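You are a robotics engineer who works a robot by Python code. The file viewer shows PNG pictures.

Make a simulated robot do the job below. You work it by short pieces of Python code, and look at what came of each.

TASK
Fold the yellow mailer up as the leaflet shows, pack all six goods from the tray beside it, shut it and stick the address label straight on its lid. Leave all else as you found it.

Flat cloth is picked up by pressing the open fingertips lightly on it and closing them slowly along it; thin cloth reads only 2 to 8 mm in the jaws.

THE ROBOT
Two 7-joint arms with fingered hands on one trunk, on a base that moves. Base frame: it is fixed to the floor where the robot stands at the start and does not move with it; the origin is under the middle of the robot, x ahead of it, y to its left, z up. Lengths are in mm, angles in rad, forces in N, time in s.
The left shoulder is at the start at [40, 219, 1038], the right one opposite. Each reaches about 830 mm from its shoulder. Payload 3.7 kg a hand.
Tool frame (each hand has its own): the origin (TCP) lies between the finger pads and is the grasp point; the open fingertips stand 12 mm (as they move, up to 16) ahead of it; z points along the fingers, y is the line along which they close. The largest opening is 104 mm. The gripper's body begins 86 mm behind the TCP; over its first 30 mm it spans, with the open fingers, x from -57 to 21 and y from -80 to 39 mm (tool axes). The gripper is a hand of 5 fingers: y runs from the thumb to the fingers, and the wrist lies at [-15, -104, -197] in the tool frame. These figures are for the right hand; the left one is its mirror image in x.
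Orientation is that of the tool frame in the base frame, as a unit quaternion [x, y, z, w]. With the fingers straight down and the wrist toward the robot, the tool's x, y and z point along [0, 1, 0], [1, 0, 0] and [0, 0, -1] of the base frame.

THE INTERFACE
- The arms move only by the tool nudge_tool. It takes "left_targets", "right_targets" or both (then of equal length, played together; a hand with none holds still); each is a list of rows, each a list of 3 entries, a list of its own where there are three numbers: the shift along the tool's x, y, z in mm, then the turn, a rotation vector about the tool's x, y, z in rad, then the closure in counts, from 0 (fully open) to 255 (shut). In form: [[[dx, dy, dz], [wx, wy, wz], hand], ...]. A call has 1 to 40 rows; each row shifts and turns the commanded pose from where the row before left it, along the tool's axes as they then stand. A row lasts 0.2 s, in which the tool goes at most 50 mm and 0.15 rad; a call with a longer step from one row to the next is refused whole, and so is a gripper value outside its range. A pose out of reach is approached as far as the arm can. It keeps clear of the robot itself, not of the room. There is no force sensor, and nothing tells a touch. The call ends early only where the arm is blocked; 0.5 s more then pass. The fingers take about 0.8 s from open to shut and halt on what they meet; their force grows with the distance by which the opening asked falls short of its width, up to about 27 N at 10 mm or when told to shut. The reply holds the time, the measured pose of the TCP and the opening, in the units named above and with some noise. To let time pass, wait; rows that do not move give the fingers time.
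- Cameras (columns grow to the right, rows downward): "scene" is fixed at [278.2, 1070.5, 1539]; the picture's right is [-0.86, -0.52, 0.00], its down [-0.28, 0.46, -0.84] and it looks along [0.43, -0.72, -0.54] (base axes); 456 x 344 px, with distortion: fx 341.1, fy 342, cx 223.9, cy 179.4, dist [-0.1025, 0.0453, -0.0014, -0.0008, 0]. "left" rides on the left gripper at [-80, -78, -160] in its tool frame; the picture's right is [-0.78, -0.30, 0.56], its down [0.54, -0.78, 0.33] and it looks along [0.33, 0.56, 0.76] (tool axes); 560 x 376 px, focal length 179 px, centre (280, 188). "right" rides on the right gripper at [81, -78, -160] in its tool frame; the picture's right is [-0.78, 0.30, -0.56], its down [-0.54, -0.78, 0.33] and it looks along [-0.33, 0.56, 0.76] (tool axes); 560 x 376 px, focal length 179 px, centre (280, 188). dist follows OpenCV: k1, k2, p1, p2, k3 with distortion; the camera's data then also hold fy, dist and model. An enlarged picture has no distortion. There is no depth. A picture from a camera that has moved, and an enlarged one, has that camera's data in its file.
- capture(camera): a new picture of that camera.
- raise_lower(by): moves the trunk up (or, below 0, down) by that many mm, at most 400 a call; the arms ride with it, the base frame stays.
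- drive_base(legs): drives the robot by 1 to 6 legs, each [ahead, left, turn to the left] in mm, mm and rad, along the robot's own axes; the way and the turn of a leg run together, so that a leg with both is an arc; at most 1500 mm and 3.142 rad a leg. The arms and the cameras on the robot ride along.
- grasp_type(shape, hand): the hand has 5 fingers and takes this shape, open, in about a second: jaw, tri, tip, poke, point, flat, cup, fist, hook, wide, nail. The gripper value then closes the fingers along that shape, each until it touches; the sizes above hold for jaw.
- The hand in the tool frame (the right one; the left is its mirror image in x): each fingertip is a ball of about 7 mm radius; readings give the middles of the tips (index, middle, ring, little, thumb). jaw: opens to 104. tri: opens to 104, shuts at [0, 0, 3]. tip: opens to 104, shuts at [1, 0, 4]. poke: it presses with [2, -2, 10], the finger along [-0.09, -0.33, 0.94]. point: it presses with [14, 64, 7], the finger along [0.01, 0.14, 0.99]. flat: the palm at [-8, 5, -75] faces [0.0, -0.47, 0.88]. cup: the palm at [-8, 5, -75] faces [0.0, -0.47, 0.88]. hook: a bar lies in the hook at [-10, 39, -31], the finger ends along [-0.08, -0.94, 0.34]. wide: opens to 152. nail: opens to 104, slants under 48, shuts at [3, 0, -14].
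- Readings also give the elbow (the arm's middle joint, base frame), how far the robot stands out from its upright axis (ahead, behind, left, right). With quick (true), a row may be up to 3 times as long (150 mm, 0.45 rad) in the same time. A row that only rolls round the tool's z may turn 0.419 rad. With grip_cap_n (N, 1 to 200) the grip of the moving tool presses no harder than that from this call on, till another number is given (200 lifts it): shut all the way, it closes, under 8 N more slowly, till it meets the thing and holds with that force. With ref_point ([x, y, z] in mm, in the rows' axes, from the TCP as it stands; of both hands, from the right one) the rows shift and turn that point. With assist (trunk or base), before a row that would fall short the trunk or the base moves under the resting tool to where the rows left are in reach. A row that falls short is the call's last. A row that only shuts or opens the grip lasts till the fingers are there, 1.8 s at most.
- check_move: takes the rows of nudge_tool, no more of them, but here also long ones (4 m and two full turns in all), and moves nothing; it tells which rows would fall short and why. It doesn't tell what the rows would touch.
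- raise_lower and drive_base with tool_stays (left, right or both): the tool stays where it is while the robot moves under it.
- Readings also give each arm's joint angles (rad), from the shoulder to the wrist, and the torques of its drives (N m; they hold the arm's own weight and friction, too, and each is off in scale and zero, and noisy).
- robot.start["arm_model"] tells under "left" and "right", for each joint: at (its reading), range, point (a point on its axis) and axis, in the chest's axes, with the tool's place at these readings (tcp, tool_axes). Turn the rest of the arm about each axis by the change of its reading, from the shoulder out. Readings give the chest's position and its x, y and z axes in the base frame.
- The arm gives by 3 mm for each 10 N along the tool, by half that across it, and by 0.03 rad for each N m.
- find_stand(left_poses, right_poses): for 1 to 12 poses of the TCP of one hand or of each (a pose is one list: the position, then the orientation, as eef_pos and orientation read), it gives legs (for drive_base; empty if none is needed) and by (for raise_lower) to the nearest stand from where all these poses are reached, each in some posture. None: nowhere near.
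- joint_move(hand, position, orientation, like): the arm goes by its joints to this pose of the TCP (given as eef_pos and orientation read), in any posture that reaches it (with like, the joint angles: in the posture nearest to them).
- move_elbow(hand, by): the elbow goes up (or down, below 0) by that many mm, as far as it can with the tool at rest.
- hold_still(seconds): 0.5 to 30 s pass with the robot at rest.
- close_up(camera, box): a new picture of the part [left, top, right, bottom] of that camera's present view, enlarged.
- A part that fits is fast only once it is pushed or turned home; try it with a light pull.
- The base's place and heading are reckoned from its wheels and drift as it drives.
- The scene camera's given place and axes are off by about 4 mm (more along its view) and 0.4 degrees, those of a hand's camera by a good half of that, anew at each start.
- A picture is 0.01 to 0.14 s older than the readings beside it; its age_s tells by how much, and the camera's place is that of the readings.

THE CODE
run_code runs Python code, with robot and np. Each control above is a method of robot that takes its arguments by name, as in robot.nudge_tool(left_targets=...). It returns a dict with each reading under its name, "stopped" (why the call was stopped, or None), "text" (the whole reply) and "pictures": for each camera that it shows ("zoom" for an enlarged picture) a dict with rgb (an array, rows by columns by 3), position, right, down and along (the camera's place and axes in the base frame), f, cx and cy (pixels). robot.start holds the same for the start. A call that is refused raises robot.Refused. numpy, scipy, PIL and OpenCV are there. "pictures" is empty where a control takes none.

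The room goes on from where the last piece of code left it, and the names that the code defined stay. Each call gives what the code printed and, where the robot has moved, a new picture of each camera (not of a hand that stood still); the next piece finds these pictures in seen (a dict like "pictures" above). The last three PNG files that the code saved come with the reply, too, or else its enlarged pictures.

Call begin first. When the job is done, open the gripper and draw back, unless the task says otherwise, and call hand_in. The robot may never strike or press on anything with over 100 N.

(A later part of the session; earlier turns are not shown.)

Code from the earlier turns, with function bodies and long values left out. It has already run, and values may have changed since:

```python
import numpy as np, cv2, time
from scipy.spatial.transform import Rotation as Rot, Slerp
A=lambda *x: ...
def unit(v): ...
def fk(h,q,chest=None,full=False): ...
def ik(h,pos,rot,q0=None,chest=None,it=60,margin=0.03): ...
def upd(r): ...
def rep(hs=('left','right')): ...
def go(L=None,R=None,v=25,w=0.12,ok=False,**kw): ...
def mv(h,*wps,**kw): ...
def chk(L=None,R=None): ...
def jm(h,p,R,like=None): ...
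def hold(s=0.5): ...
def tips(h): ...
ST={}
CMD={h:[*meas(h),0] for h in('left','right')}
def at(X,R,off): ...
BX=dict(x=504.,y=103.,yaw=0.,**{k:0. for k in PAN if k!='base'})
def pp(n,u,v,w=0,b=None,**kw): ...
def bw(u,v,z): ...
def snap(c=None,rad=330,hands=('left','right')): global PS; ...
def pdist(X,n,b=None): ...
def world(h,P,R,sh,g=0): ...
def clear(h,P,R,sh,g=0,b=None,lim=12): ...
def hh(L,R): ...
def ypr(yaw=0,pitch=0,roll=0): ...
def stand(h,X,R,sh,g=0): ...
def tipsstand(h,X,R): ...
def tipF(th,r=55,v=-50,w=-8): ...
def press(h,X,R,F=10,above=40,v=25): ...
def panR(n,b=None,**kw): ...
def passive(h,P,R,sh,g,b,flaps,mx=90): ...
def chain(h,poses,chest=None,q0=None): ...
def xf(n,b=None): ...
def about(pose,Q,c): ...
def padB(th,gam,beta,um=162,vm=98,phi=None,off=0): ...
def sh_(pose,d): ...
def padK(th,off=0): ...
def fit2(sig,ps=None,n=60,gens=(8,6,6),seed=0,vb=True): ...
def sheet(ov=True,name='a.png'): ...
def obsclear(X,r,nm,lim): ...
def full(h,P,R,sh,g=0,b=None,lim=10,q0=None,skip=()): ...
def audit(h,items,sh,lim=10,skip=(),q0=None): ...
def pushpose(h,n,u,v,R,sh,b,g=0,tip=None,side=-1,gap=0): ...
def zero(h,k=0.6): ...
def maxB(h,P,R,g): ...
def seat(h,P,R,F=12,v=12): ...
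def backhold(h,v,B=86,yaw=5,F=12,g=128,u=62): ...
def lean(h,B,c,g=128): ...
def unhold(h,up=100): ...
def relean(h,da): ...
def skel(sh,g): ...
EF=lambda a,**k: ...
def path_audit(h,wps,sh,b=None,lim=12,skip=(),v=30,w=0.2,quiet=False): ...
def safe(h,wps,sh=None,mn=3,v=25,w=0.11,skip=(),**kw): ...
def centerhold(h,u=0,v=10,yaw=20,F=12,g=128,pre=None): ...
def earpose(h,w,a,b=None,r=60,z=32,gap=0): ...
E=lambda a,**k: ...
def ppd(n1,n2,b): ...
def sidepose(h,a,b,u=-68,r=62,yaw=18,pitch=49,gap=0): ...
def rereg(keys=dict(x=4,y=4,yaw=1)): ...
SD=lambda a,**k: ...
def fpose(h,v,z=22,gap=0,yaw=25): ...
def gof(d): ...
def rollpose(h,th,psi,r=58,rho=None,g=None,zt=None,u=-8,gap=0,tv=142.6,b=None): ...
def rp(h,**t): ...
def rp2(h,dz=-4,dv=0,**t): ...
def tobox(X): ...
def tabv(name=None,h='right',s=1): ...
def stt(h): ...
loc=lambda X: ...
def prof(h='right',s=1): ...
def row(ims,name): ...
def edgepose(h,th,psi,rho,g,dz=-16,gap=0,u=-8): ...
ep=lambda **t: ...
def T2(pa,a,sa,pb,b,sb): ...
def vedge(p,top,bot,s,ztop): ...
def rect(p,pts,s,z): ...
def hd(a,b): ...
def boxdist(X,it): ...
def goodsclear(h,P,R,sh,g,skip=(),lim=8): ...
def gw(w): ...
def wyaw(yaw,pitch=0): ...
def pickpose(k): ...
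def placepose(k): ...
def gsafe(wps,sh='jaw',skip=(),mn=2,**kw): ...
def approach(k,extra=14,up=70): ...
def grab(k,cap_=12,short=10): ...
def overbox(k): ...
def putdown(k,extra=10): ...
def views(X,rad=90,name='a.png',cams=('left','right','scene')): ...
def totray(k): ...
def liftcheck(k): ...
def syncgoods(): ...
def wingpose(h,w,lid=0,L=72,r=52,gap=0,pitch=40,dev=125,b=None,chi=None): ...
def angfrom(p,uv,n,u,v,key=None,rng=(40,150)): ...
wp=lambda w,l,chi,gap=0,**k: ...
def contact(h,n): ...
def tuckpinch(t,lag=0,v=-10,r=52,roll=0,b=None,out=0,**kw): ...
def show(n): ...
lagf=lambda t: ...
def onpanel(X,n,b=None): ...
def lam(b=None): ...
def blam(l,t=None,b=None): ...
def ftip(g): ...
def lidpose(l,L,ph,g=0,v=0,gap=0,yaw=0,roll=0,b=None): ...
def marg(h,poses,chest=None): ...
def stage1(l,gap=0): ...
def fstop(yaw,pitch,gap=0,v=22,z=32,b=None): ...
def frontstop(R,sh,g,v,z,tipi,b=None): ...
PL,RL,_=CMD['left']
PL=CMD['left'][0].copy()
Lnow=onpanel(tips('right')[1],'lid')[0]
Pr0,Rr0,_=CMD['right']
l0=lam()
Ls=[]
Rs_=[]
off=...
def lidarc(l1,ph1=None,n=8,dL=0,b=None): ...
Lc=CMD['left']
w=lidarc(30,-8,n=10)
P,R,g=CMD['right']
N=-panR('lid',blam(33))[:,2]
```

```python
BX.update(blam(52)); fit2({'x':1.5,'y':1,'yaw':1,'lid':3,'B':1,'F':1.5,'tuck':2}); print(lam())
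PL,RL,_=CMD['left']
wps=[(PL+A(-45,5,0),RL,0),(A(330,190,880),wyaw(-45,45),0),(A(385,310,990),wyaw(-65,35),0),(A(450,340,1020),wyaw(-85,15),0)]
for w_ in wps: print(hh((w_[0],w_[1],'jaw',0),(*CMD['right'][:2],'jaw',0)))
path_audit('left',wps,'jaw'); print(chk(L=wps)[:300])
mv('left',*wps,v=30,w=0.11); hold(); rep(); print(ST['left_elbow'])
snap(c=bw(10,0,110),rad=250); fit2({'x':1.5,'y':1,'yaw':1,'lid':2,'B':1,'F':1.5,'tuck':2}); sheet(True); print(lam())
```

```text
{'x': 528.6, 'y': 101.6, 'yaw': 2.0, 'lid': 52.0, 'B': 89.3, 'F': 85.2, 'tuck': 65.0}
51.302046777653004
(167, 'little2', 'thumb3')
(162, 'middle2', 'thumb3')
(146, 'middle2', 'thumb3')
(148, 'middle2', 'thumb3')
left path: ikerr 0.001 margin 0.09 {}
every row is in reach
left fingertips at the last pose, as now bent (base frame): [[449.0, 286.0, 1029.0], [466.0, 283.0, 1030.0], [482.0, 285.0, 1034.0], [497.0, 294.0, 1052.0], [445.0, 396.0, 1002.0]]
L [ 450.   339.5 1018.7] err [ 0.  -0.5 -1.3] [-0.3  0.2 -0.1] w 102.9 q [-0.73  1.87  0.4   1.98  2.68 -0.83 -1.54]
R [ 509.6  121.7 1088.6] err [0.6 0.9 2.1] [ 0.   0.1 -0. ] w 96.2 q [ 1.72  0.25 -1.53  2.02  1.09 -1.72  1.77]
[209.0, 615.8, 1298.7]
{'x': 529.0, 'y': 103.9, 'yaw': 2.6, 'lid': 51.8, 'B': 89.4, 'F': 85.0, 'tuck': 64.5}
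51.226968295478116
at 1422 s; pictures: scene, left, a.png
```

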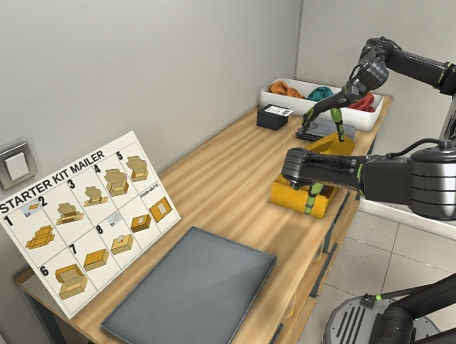

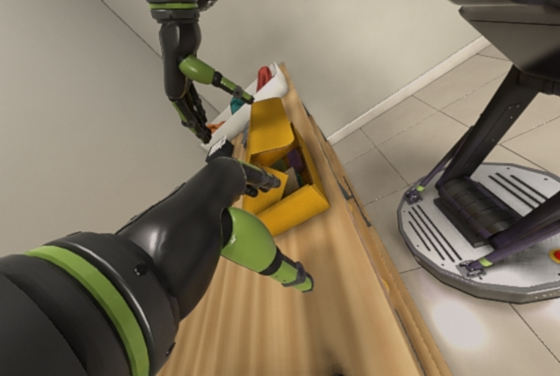

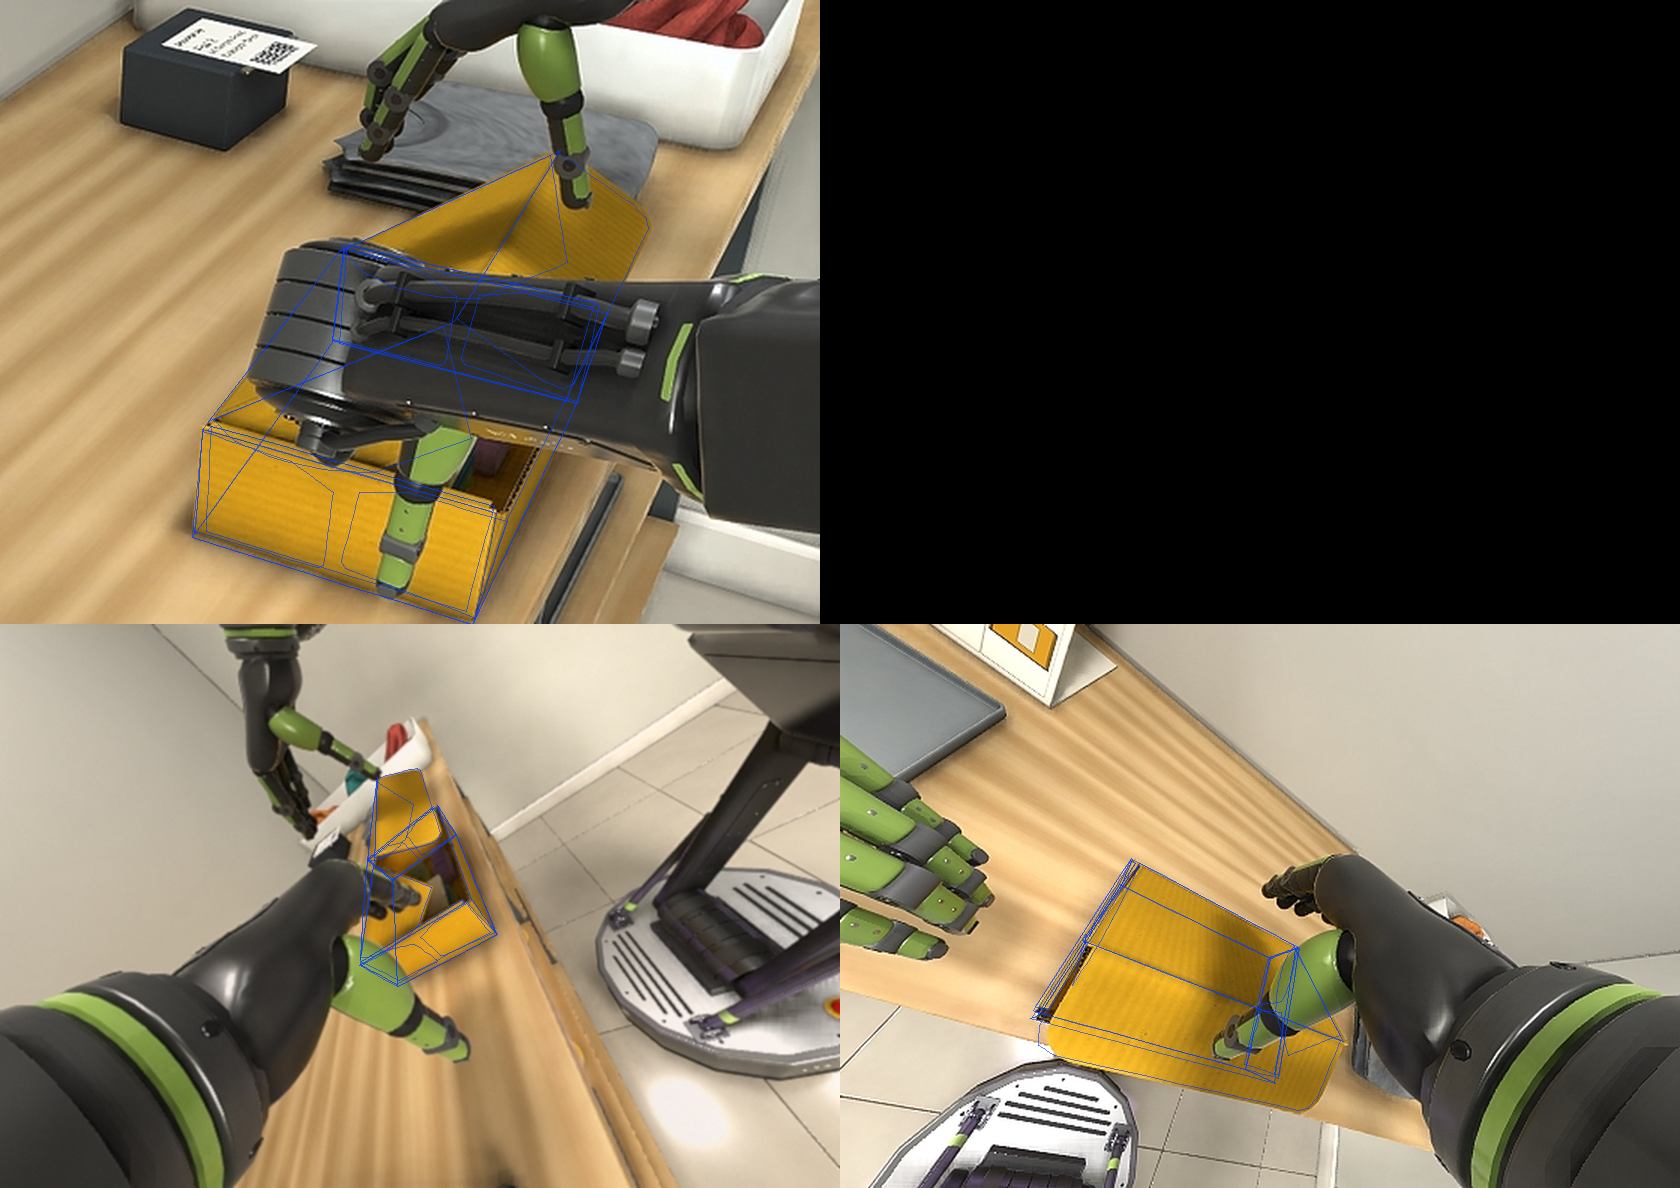

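```python
BX.update(x=528.6,y=101.8,yaw=2.1,B=89.3,lid=52.0,tuck=65,F=85.2)
r=upd(robot.move_elbow(hand='left',by=-170)); print(r['stopped'],ST['left_elbow'],A(ST['left_joint angles']).round(2)); zero('left')
def backstop(R,v,z,b):
    eu=unit(bw(1,0,0)-bw(0,0,0)); P=bw(150,v,z)
    for k in range(40):
        X,r,nm=world('left',P,R,'jaw',0); D=np.min([pdist(X,n,b)-r for n in('B','lid')],0); d=D.min()
        if d<0.1: break
        P=P-eu*d
    return P,sorted([(round(float(D[nm==n].min()),1),str(n)) for n in set(nm)])[:6]
for yaw,pitch,v,z in [(-90,0,15,55),(-87,0,15,55),(-87,5,25,55),(-87,-5,25,55),(-87,0,25,62)]:
    R=ypr(yaw,pitch); P,o=backstop(R,v,z,BX); print(yaw,pitch,tobox(P).round(1),o); audit('left',[('',P,R,0,BX)],'jaw',lim=30,skip=())
def guide(l,t,L,w,v=8,b=None,gapf=0,gapt=0):
    g=gw(w); b=blam(l,t,b); ft=ftip(g); th=A(0,-(w/2+7.5),2.5); F=pp('lid',165+L,v-11,-8.1-gapf,b)
    from scipy.optimize import brentq
    f=lambda ph: -onpanel(at(F,ypr(0,ph),ft)+ypr(0,ph).apply(th),'tuck',b)[0,2]-8.1-gapt
    ph=brentq(f,-30,70); R=ypr(0,ph); P=at(F,R,ft); r=onpanel(P+R.apply(th),'tuck',b)[0,0]-334
    return P,R,g,b,ph,r
for w_,L in ((50,140),(58,125),(50,130),(45,138)):
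    print('w',w_,'L',L)
    for l,t in ((51.3,65),(58,80),(62,92),(65,101),(70,101)):
        P,R,g,b,ph,r=guide(l,t,L,w_); T=tobox(pp('tuck',405,0,0,b))
        audit('right',[('  l%d t%d ph%.0f r%.0f tip(%.0f,%.0f)'%(l,t,ph,r,T[0],T[2]),P,R,g,b)],'jaw',lim=10)
```

```text
None [200.3, 622.3, 1260.5] [-1.02  1.76  0.79  1.98  2.49 -0.91 -1.37]
-90 0 [104.3  15.   55. ] [(0.0, 'index2'), (1.9, 'index3'), (3.9, 'index1'), (6.0, 'thumb2'), (7.9, 'thumb3'), (14.4, 'thumb1')]
 UNREACH 0.420 m0.03 el1.76 B:0(index2) lid:0(index2)
-87 0 [101.7  15.   55. ] [(0.0, 'index2'), (0.6, 'thumb2'), (2.2, 'index3'), (2.4, 'thumb3'), (3.8, 'index1'), (11.4, 'thumb1')]
 UNREACH 0.408 m0.03 el1.77 B:0(index2) lid:0(index2)
-87 5 [101.4  25.   55. ] [(0.0, 'thumb2'), (0.3, 'index2'), (1.8, 'index3'), (2.1, 'thumb3'), (6.5, 'index1'), (8.1, 'thumb1')]
 UNREACH 0.374 m0.03 el1.77 B:0(thumb2) lid:0(thumb2)
-87 -5 [102.3  25.   55. ] [(0.0, 'index2'), (1.4, 'index1'), (1.5, 'thumb2'), (2.9, 'index3'), (3.0, 'thumb3'), (14.7, 'thumb1')]
 UNREACH 0.404 m0.03 el1.77 B:0(index2) lid:0(index2)
-87 0 [100.9  25.   62. ] [(0.0, 'index2'), (0.0, 'thumb2'), (1.4, 'index3'), (1.5, 'thumb3'), (8.8, 'index1'), (16.4, 'thumb1')]
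 UNREACH 0.375 m0.03 el1.75 B:0(index2) lid:0(index2)
w 50 L 140
  l51 t65 ph-1 r37 tip(-108,154) OK m0.34 el2.15 lid:0(middle3) tuck:1(thumb3)
  l58 t80 ph16 r41 tip(-103,116) OK m0.19 el2.31 lid:0(index3) tuck:1(thumb3)
  l62 t92 ph30 r46 tip(-93,95) OK m0.03 el2.33 lid:0(index3) tuck:1(thumb3)
  l65 t101 ph41 r50 tip(-83,82) OK m0.03 el2.28 lid:0(index3) tuck:1(thumb3)
  l70 t101 ph46 r50 tip(-82,67) UNREACH 0.080 m0.03 el2.24 F:5(thumb3) lid:0(index3) tuck:1(thumb3)
w 58 L 125
  l51 t65 ph-10 r31 tip(-108,154) OK m0.39 el2.01 lid:0(middle3) tuck:1(thumb3)
  l58 t80 ph6 r37 tip(-103,116) OK m0.30 el2.22 lid:0(middle3) tuck:1(thumb3)
  l62 t92 ph19 r44 tip(-93,95) OK m0.17 el2.30 lid:0(index3) tuck:1(thumb3)
  l65 t101 ph30 r50 tip(-83,82) OK m0.03 el2.29 lid:0(index3) tuck:1(thumb3)
  l70 t101 ph35 r50 tip(-82,67) OK m0.05 el2.26 F:5(thumb3) lid:0(index3) tuck:1(thumb3)
w 50 L 130
  l51 t65 ph-11 r27 tip(-108,154) OK m0.39 el2.01 lid:0(middle3) tuck:1(thumb3)
  l58 t80 ph5 r31 tip(-103,116) OK m0.30 el2.21 lid:0(middle3) tuck:1(thumb3)
  l62 t92 ph18 r37 tip(-93,95) OK m0.18 el2.30 lid:0(index3) tuck:1(thumb3)
  l65 t101 ph29 r43 tip(-83,82) OK m0.03 el2.31 lid:0(index3) tuck:1(thumb3)
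  l70 t101 ph34 r43 tip(-82,67) OK m0.05 el2.28 lid:0(index3) tuck:1(thumb3)
w 45 L 138
  l51 t65 ph-6 r29 tip(-108,154) OK m0.36 el2.09 lid:0(middle3) tuck:0(thumb3)
  l58 t80 ph11 r33 tip(-103,116) OK m0.24 el2.27 lid:0(middle3) tuck:0(thumb3)
  l62 t92 ph24 r38 tip(-93,95) OK m0.09 el2.33 lid:0(index3) tuck:0(thumb3)
  l65 t101 ph35 r42 tip(-83,82) OK m0.04 el2.31 lid:0(index3) tuck:0(thumb3)
  l70 t101 ph40 r42 tip(-82,67) OK m0.03 el2.27 lid:0(index3) tuck:0(thumb3)
at 1425 s; pictures: scene
```

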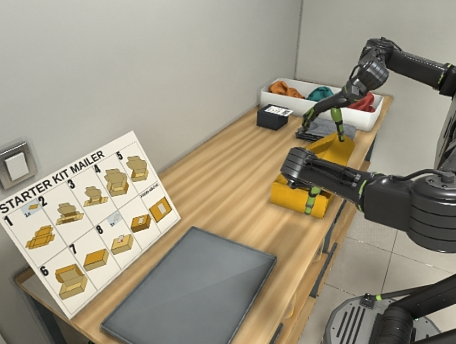

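```python
Rb=ypr(-87,3); Pb,o=backstop(Rb,25,58,BX); print(Pb,o)
wps=[(A(600,330,1030),Rb,0),(Pb+A(25,30,90),Rb,0),(Pb+A(12,0,0),Rb,0),(Pb,Rb,0)]
print(chk(L=wps)[:500])
qs=A(0.86,1.28,-0.27,2.27,1.68,-1.52,0.22)
for P,R in [(A(470,400,1100),ypr(-70,10))]+[w_[:2] for w_ in wps]:
    qs,e=ik('left',P,R,qs,margin=0.2); print(qs.round(2),round(e,3),fk('left',qs,None,True)[2][3].round())
```

```text
[628.709 130.488 919.   ] [(0.0, 'thumb2'), (0.1, 'index2'), (1.5, 'index3'), (1.8, 'thumb3'), (7.6, 'index1'), (11.6, 'thumb1')]
left hand would fall short: row 2, 3, 4 (row 2: joint 1, 2, 5 at its end (1 is at the shoulder); short by 96.0 mm and 0.0 rad; another posture of the arm reaches the last pose; with assist the robot looks for a place from which the rows are in reach)
left fingertips at the last pose, as now bent (base frame): [[627.0, 76.0, 917.0], [645.0, 72.0, 917.0], [660.0, 74.0, 921.0], [676.0, 79.0, 940.0], [623.0, 189.0, 913.0]]
[ 0.35  1.42 -0.1   1.96  2.09 -1.26 -0.77] 0.0 [ 168.  629. 1192.]
[ 1.    0.75 -0.63  1.41  1.66 -1.62 -0.98] 0.0 [ 343.  524. 1116.]
[ 1.13  0.35 -0.81  1.18  1.47 -1.46 -0.86] 0.0 [ 412.  411. 1115.]
[ 0.98  0.3  -0.86  1.16  1.39 -1.3  -0.92] 0.0 [ 395.  395. 1073.]
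[ 0.96  0.33 -0.86  1.24  1.38 -1.3  -0.88] 0.0 [ 389.  403. 1067.]
at 1428 s; pictures: scene
```

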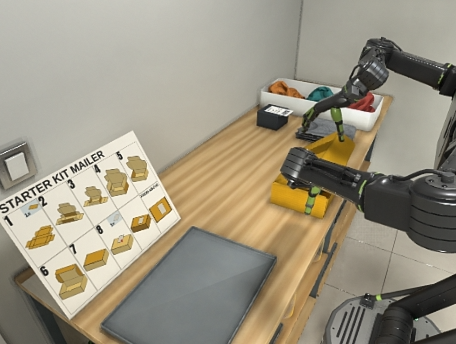

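```python
PL,RL,_=CMD['left']
safe('left',[(A(450,430,1110),RL,0)],sh='jaw',mn=10,v=35)
Pt,Rt=A(540,440,1110),ypr(-70,10)
qs,e=ik('left',Pt,Rt,A(0.86,1.28,-0.27,2.27,1.68,-1.52,0.22),margin=0.2); print(qs.round(2),e)
q0=A(ST['left_joint angles'])
print([fk('left',q0+(qs-q0)*s)[0].round().tolist() for s in np.linspace(0,1,6)])
jm('left',Pt,Rt,like=qs); hold(); rep(['left']); print(ST['left_elbow'])
print(chk(L=wps)[:300])
```

```text
left path: ikerr 0.000 margin 0.18 {}
[ 0.78  1.12 -0.29  1.61  1.89 -1.57 -0.82] 0.0006992107104557197
[[451.0, 429.0, 1110.0], [453.0, 466.0, 1107.0], [461.0, 484.0, 1099.0], [479.0, 484.0, 1093.0], [507.0, 467.0, 1094.0], [540.0, 440.0, 1110.0]]
L [ 541.   440.5 1110.7] err [1.  0.5 0.7] [-0.  -0.1 -0.1] w 102.8 q [ 0.78  1.1  -0.27  1.61  1.88 -1.59 -0.81]
[246.1, 594.8, 1141.4]
every row is in reach
left fingertips at the last pose, as now bent (base frame): [[627.0, 76.0, 918.0], [645.0, 73.0, 918.0], [661.0, 74.0, 922.0], [676.0, 80.0, 941.0], [623.0, 189.0, 914.0]]
at 1436 s; pictures: scene, left
```

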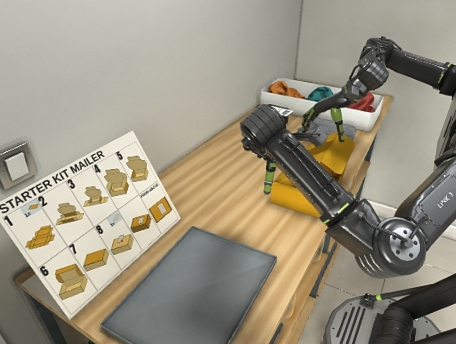

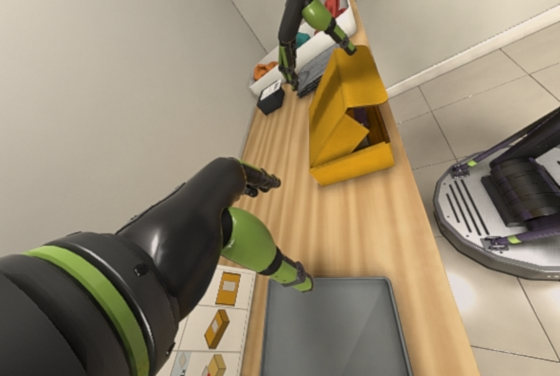

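```python
from scipy.optimize import brentq
P,R,_=CMD['right']; G=gw(54)
mv('right',(P+A(-35,0,10),R,G),v=25); hold(0.8); FT=A(ST['right_fingertips']); print(FT,ST['right_width'])
def guide2(l,t,r=46,v=4,b=None,gapf=0,gapt=0):
    b=blam(l,t,b); Th=pp('tuck',334+r,v,-8.1-gapt,b)
    def f(ph):
        R=ypr(0,ph); P=at(Th,R,FT[4]); return (-onpanel(P+R.apply(FT[:3]),'lid',b)[:,2]).min()-8.1-gapf
    ph=brentq(f,-30,60); R=ypr(0,ph); P=at(Th,R,FT[4])
    return P,R,G,b,ph,onpanel(P+R.apply(FT[1]),'lid',b)[0,0]-165
seq=[(51.3,65),(54,72),(57,80),(60,89),(62,95),(63,99),(66,99),(69,99)]
for l,t in seq:
    P,R,g,b,ph,L=guide2(l,t); T=tobox(pp('tuck',405,0,0,b))
    audit('right',[('l%d t%d ph%.0f L%.0f tip(%.0f,%.0f) %s'%(l,t,ph,L,T[0],T[2],hh((Pb,Rb,'jaw',0),(P,R,'jaw',g))),P,R,g,b)],'jaw',lim=10)
print(chk(R=[guide2(l,t)[:3] for l,t in seq])[:200])
P,R,g,b,ph,L=guide2(51.3,65,gapf=6,gapt=6)
safe('right',[(P+A(0,0,25),R,G),(P,R,G)],sh='jaw',mn=3,v=20); zero('right')
wl=[(A(600,330,1030),Rb,0),(Pb+A(25,30,80),Rb,0),(Pb+A(12,0,0),Rb,0)]
for w_ in wl: print(hh((w_[0],w_[1],'jaw',0),(P,R,'jaw',G)))
safe('left',wl,sh='jaw',mn=6,v=30); zero('left'); rep()
snap(c=bw(10,0,110),rad=250); sheet(True)
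```

```text
[[  6.2  35.    3.4]
 [-10.7  34.    3.2]
 [-26.9  35.3  -0.3]
 [-43.4  37.4 -13.4]
 [ -0.7 -33.2   2.8]] 53.1
l51 t65 ph5 L147 tip(-108,154) (72, 'cam', 'index1') OK m0.26 el2.25 lid:-1(middle3) tuck:1(thumb3)
l54 t72 ph12 L145 tip(-107,137) (75, 'cam', 'index1') OK m0.21 el2.31 lid:0(index3) tuck:2(thumb3)
l57 t80 ph18 L142 tip(-103,120) (78, 'cam', 'index1') OK m0.17 el2.34 lid:0(index3) tuck:2(thumb3)
l60 t89 ph24 L138 tip(-95,103) (81, 'cam', 'index1') OK m0.12 el2.34 lid:0(index3) tuck:2(thumb3)
l62 t95 ph27 L134 tip(-90,94) (84, 'cam', 'index1') OK m0.08 el2.33 lid:0(index3) tuck:2(thumb3)
l63 t99 ph28 L131 tip(-85,89) (84, 'cam', 'index1') OK m0.07 el2.32 lid:0(index3) tuck:2(thumb3)
l66 t99 ph31 L131 tip(-85,80) (89, 'cam', 'index1') OK m0.03 el2.31 lid:0(index3) tuck:2(thumb3)
l69 t99 ph34 L131 tip(-85,71) (94, 'cam', 'index1') OK m0.04 el2.30 lid:0(index3) tuck:2(thumb3)
every row is in reach
right fingertips at the last pose, as now bent (base frame): [[496.0, 111.0, 995.0], [497.0, 94.0, 995.0], [496.0, 78.0, 999.0], [491.0, 62.0, 1011.0], [439.0, 103.0, 958.0]]
right path: ikerr 0.000 margin 0.22 {'lid': (6, 'index3'), 'tuck': (7, 'thumb3')}
(172, 'index3', 'index2')
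(114, 'index1', 'middle2')
(77, 'cam', 'index1')
left path: ikerr 0.000 margin 0.36 {'B': (12, 'index2'), 'lid': (12, 'index2')}
L [642.7 131.1 918.2] err [ 0.8  0.2 -0.3] [0.1 0.1 0. ] w 102.8 q [ 0.96  0.28 -0.81  1.16  1.35 -1.34 -0.93]
R [ 467.2  102.4 1048.1] err [-1.  -2.1  1. ] [ 0.1  0.1 -0. ] w 53.5 q [ 1.74  0.26 -1.73  2.3   0.88 -1.73  2.01]
at 1446 s; pictures: scene, right, left, a.png
```

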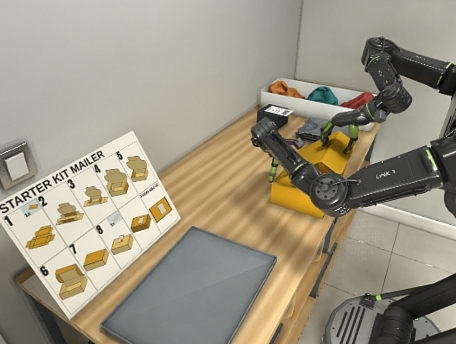

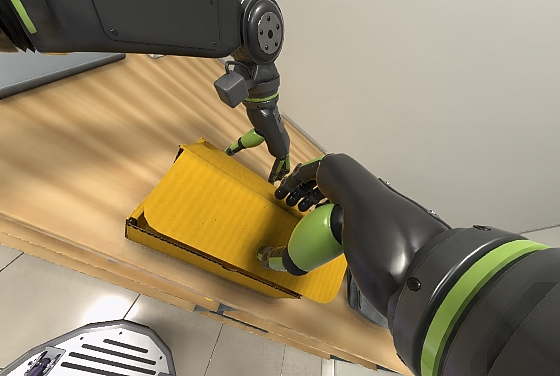

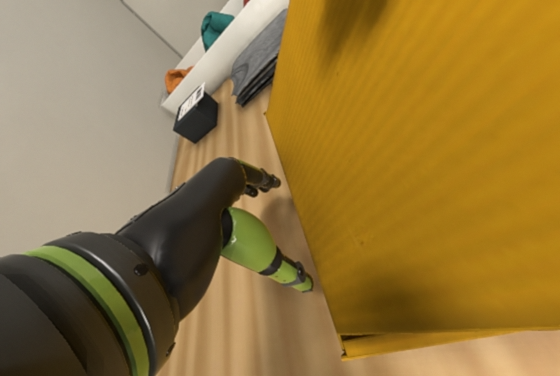

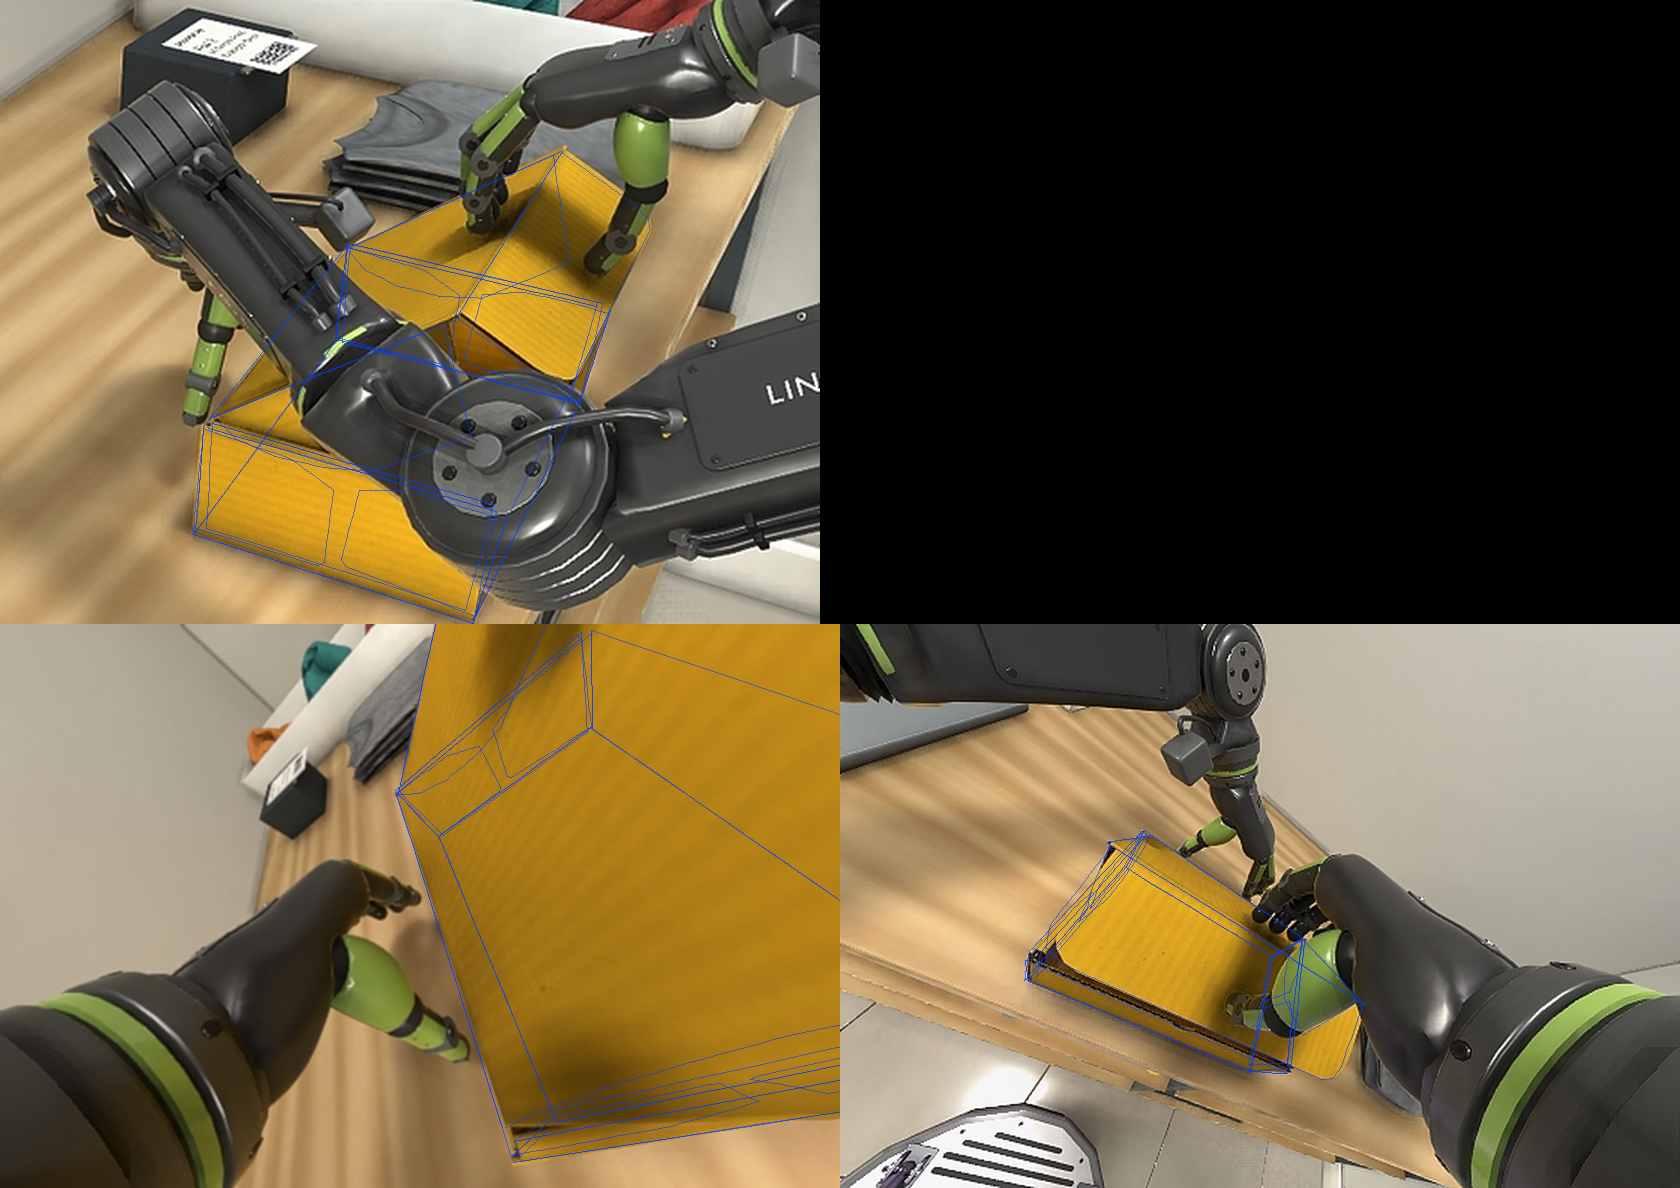

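```python
mv('left',(Pb+A(0.5,0,0),Rb,0),v=5)
B0=dict(BX)
ws=[guide2(51.3,65,b=B0)[:3]]+[guide2(np.interp(s,range(8),[x[0] for x in seq]),np.interp(s,range(8),[x[1] for x in seq]),b=B0)[:3] for s in np.arange(.5,4.01,.5)]
mv('right',*ws,v=6,w=0.06); hold(); rep(); print(ST['right_fingertips'],ST['left_fingertips'])
BX.update(blam(62,92))
snap(c=bw(-30,0,100),rad=220,hands=('right',)); fit2({'x':1,'yaw':.7,'lid':2,'B':1,'F':1,'tuck':4}); sheet(True); print(lam())
print(onpanel(tips('right')[4],'tuck').round(1),onpanel(tips('right')[:3],'lid').round(1),tobox(pp('tuck',405,0)).round(1),tobox(pp('F',-163,0)).round(1))
```

```text
L [629.4 131.4 918.4] err [ 0.2  0.9 -0.6] [0.1 0.  0.1] w 99.2 q [ 0.94  0.3  -0.81  1.24  1.34 -1.34 -0.88]
R [469.6 103.1 998.9] err [-0.1 -1.2  0.7] [0.1 0.4 0.2] w 54.4 q [ 1.63  0.1  -2.04  2.34  0.43 -1.94  2.25]
[[6.2, 35.0, 3.4], [-10.7, 34.0, 3.2], [-27.2, 34.5, 0.7], [-43.4, 37.4, -13.4], [-0.4, -34.9, 2.8]] [[-6.1, 61.7, 1.6], [10.8, 58.9, 3.3], [26.7, 58.8, -0.1], [43.0, 56.4, -19.1], [0.8, -59.1, 1.7]]
{'x': 530.0, 'yaw': 2.2, 'lid': 62.6, 'B': 90.2, 'F': 85.8, 'tuck': 89.9}
62.878999885621596
[[378.6   3.2  -6.3]] [[298.4   9.8 -11.2]
 [299.1  -7.1 -10.5]
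 [300.7 -23.6 -12.4]] [-96.8  -0.   93.5] [-92.2  -0.   77.4]
at 1450 s; pictures: scene, right, left, a.png
```

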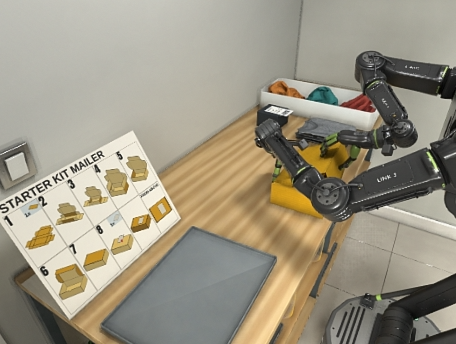

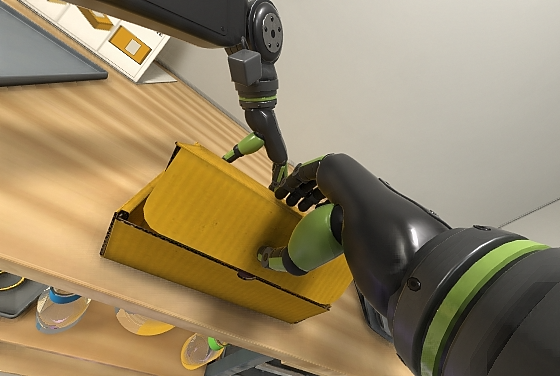

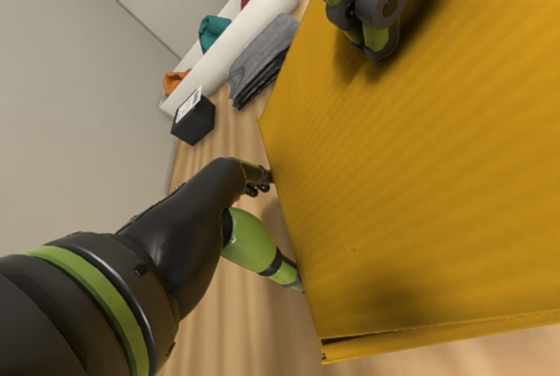

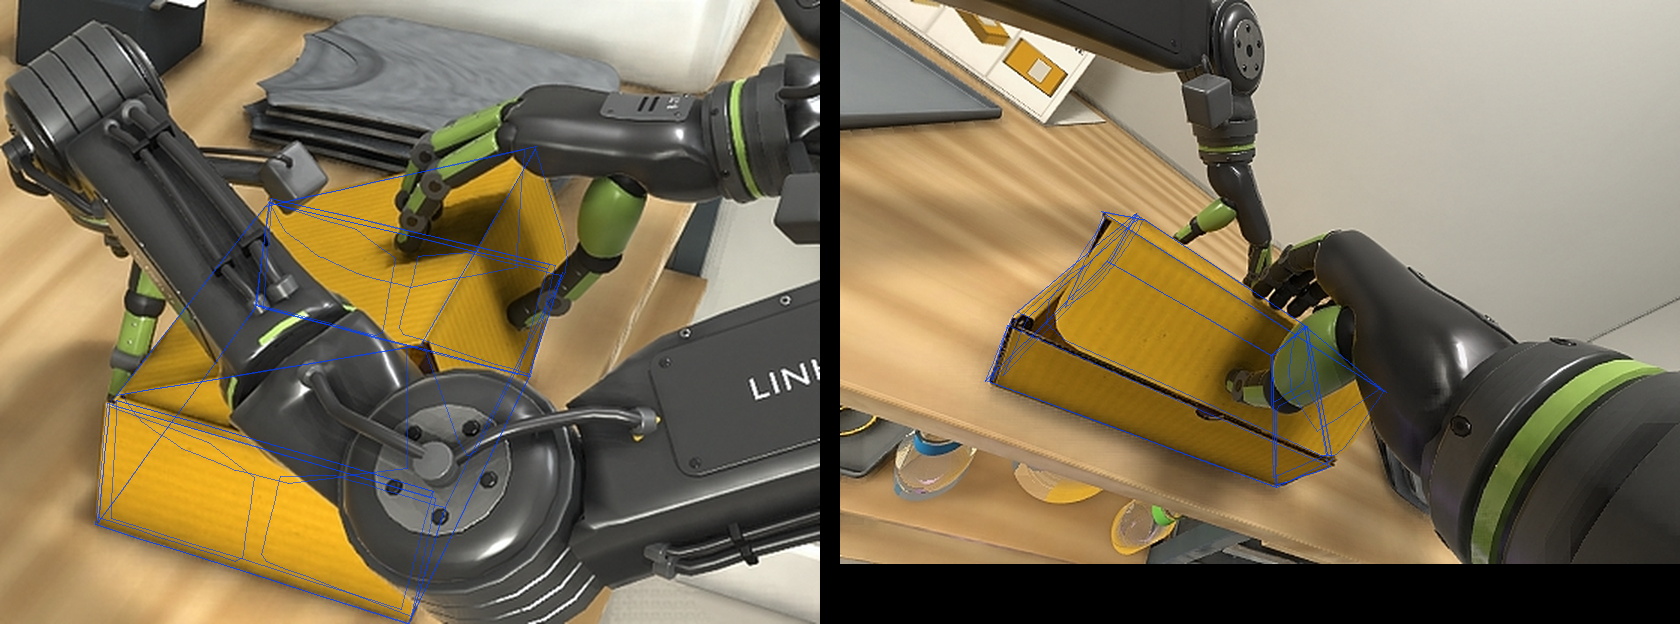

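```python
eu=unit(bw(1,0,0)-bw(0,0,0)); ez=A(0,0,1)
P,R,g=CMD['right']
mv('right',(P+eu*6.5-ez*2.8,R,g),v=4); hold(); rep(['right'])
BX.update(blam(63,98))
snap(c=bw(-30,0,100),rad=220,hands=('right',)); fit2({'x':1,'yaw':.7,'lid':2,'B':1,'F':1,'tuck':3}); sheet(True); print(lam())
print(onpanel(tips('right')[4],'tuck').round(1),onpanel(tips('right')[:3],'lid').round(1),tobox(pp('tuck',405,0)).round(1),tobox(pp('F',-163,0)).round(1))
views(bw(-90,105,85),45,'b.png',('right','scene'))
```

```text
R [475.2 103.5 997. ] err [-1.  -1.1  1.6] [0.3 0.4 0.2] w 53.9 q [ 1.63  0.11 -2.05  2.32  0.42 -1.92  2.24]
{'x': 530.2, 'yaw': 2.4, 'lid': 64.1, 'B': 89.5, 'F': 84.2, 'tuck': 96.9}
63.62700477128098
[[375.4   3.7  -7.2]] [[293.3  10.1 -13.3]
 [294.1  -6.8 -12.5]
 [295.7 -23.3 -14.4]] [-87.9   0.   87.7] [-94.3  -0.   77.2]
at 1451 s; pictures: scene, right, a.png, b.png
```

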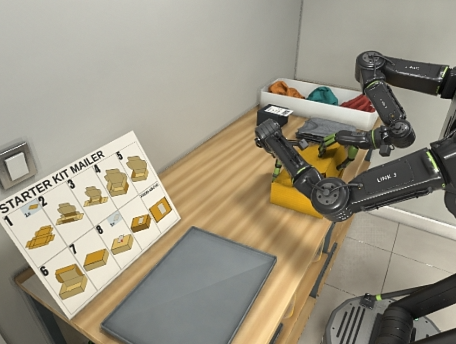

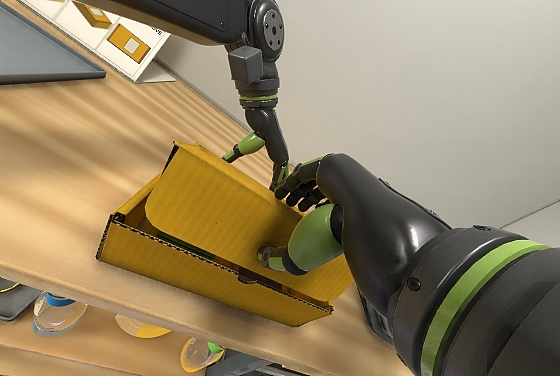

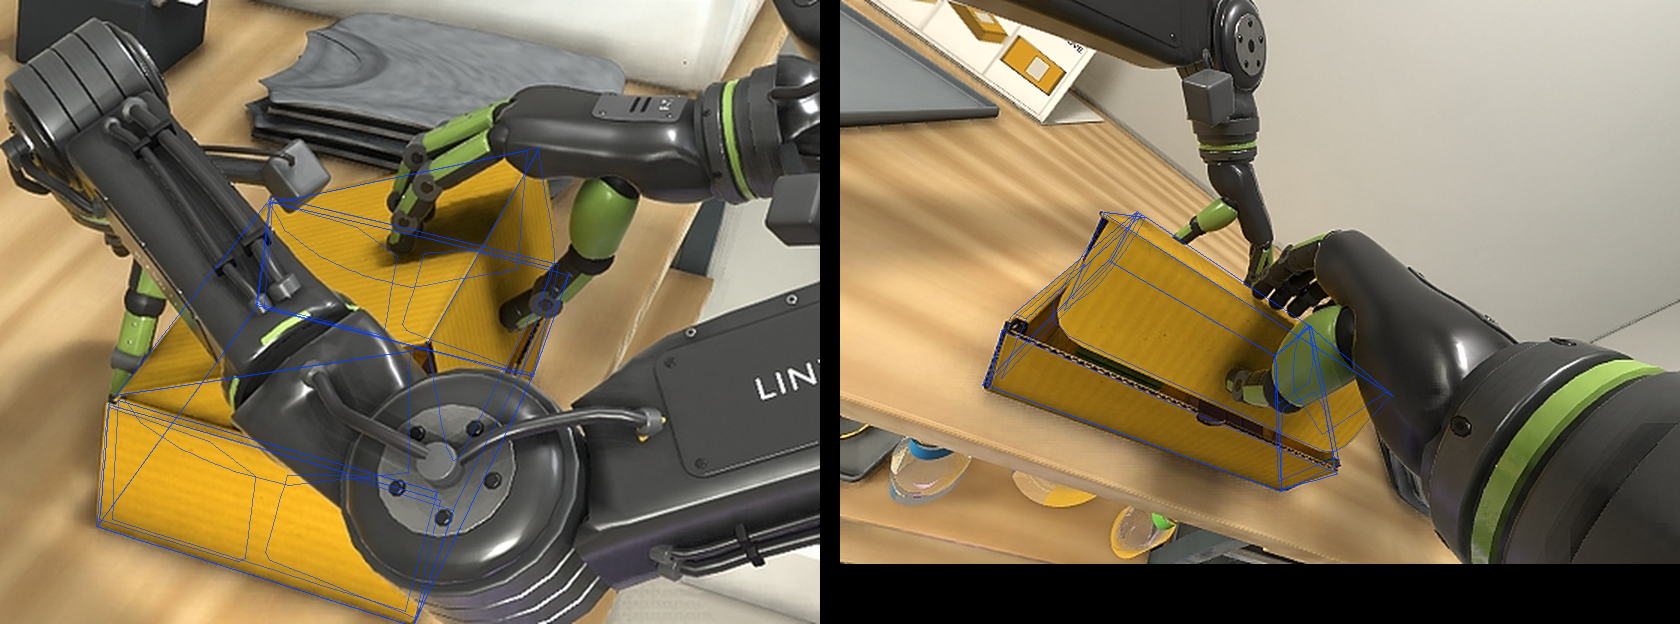

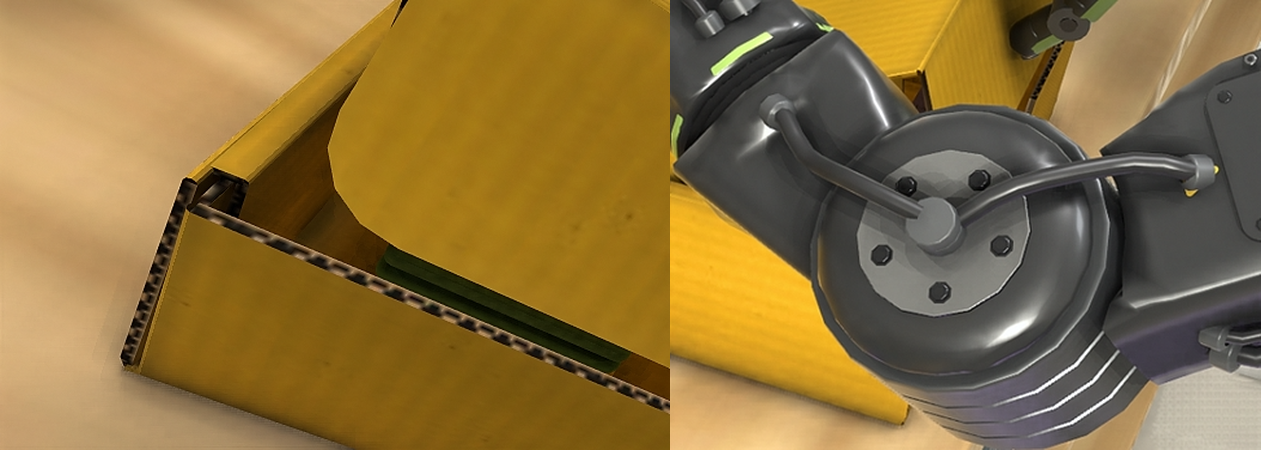

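```python
P,R,g=CMD['right']
w=[(P+eu*0.5-ez*4,R,g),(P-eu*1.0-ez*12,R,g)]
print(chk(R=w+[(P-eu*2.2-ez*24,R,g)])[:60])
mv('right',*w,v=4); hold(); rep(['right'])
views(bw(-90,60,85),70,'a.png',('right','scene'))
BX.update(blam(67.5,98))
snap(c=bw(-30,0,100),rad=220,hands=('right',)); fit2({'x':1,'yaw':.7,'lid':2,'B':1,'F':1,'tuck':3}); print(lam())
print(onpanel(tips('right')[4],'tuck').round(1),onpanel(tips('right')[:3],'lid').round(1),tobox(pp('tuck',405,0)).round(1),tobox(pp('F',-163,0)).round(1))
```

```text
every row is in reach
right fingertips at the last pose, as 
R [475.4 103.2 984.6] err [ 0.2 -1.4  1.2] [0.3 0.2 0.3] w 53.8 q [ 1.6   0.09 -2.09  2.3   0.38 -1.91  2.26]
{'x': 530.6, 'yaw': 2.3, 'lid': 67.7, 'B': 89.8, 'F': 84.5, 'tuck': 99.2}
67.49971946940974
[[375.3   3.7  -7.2]] [[287.4   9.8 -10.6]
 [288.2  -7.1  -9.9]
 [289.7 -23.6 -11.8]] [-85.8   0.   75.2] [-93.8  -0.   77.3]
at 1455 s; pictures: scene, right, left, a.png
```

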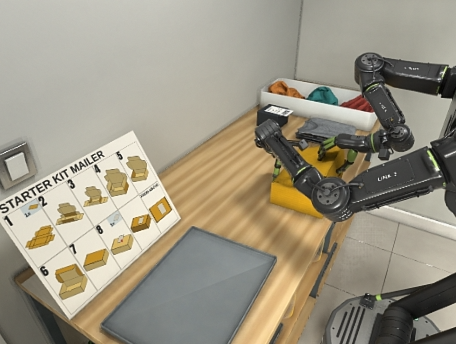

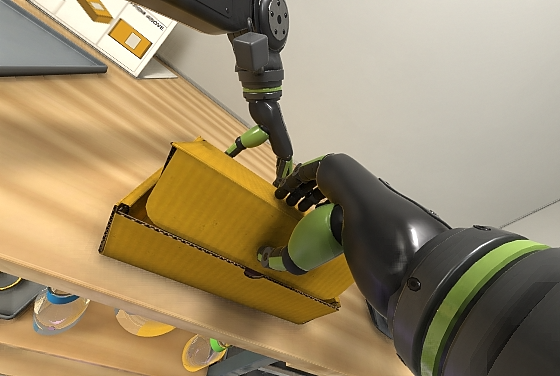

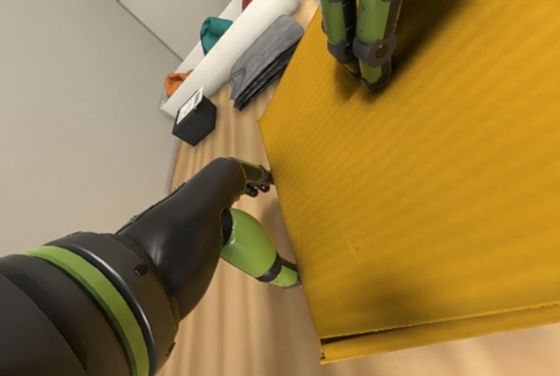

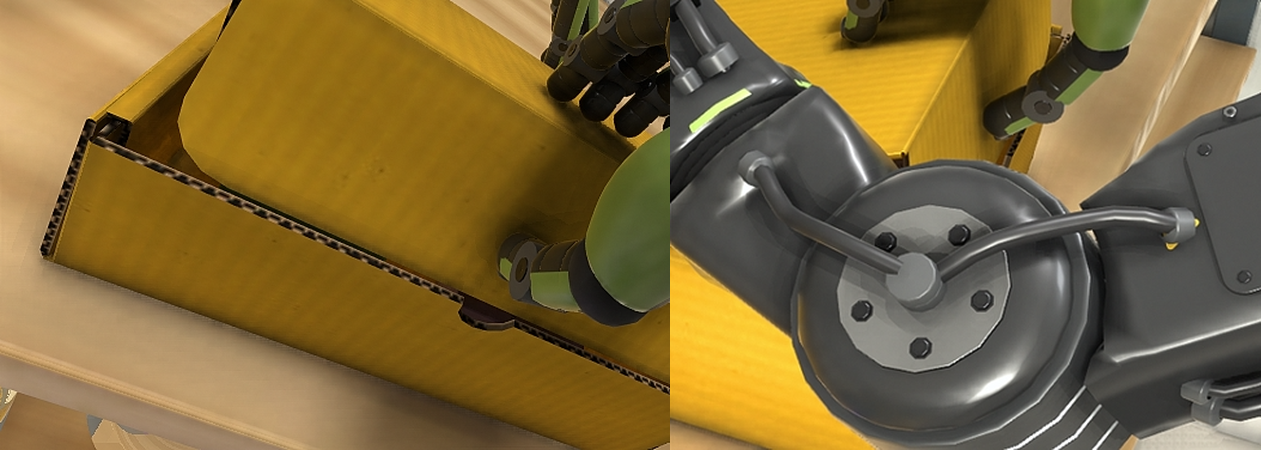

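```python
P,R,g=CMD['right']
mv('right',(P-eu*2.5-ez*15,R,g),v=4); hold(); rep(['right'])
views(bw(-90,60,85),70,'a.png',('right','scene'))
P,R,g=CMD['right']; ev=unit(bw(0,1,0)-bw(0,0,0)); c=P+R.apply(FT[1])
w=[]
for a in (4,8,12,16):
    Pn,Rn=about((P,R),Rot.from_rotvec(ev*np.radians(a)),c); w.append((Pn-eu*a*0.15-ez*a*0.12,Rn,g))
mv('right',*w,v=6,w=0.06); hold(); rep(['right'])
BX.update(blam(73,92))
snap(c=bw(-30,0,100),rad=220,hands=('right',)); fit2({'x':1,'yaw':.7,'lid':2,'B':1,'F':1.5,'tuck':3}); sheet(True,'b.png'); print(lam())
print(onpanel(tips('right')[4],'tuck').round(1),onpanel(tips('right')[:3],'lid').round(1),tobox(pp('tuck',405,0)).round(1),tobox(pp('F',-163,0)).round(1))
```

```text
R [471.6 101.8 969.8] err [-1.1 -2.7  1.4] [ 0.1 -0.1  0.3] w 54.4 q [ 1.57  0.08 -2.13  2.28  0.34 -1.92  2.28]
R [468.4 103.9 975.7] err [ 0.3 -0.4 -0. ] [ 0.1 -0.1  0.3] w 53.4 q [ 1.62  0.2  -1.94  2.26  0.64 -1.69  2.12]
{'x': 529.5, 'yaw': 2.6, 'lid': 75.2, 'B': 91.1, 'F': 83.5, 'tuck': 95.5}
76.32651103592809
[[350.    5.8 -13.2]] [[281.9  11.  -11. ]
 [283.5  -5.6  -9.3]
 [283.5 -22.4 -13.2]] [-89.3   0.   49.3] [-95.2   0.   77.1]
at 1463 s; pictures: scene, right, left, a.png, b.png
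```

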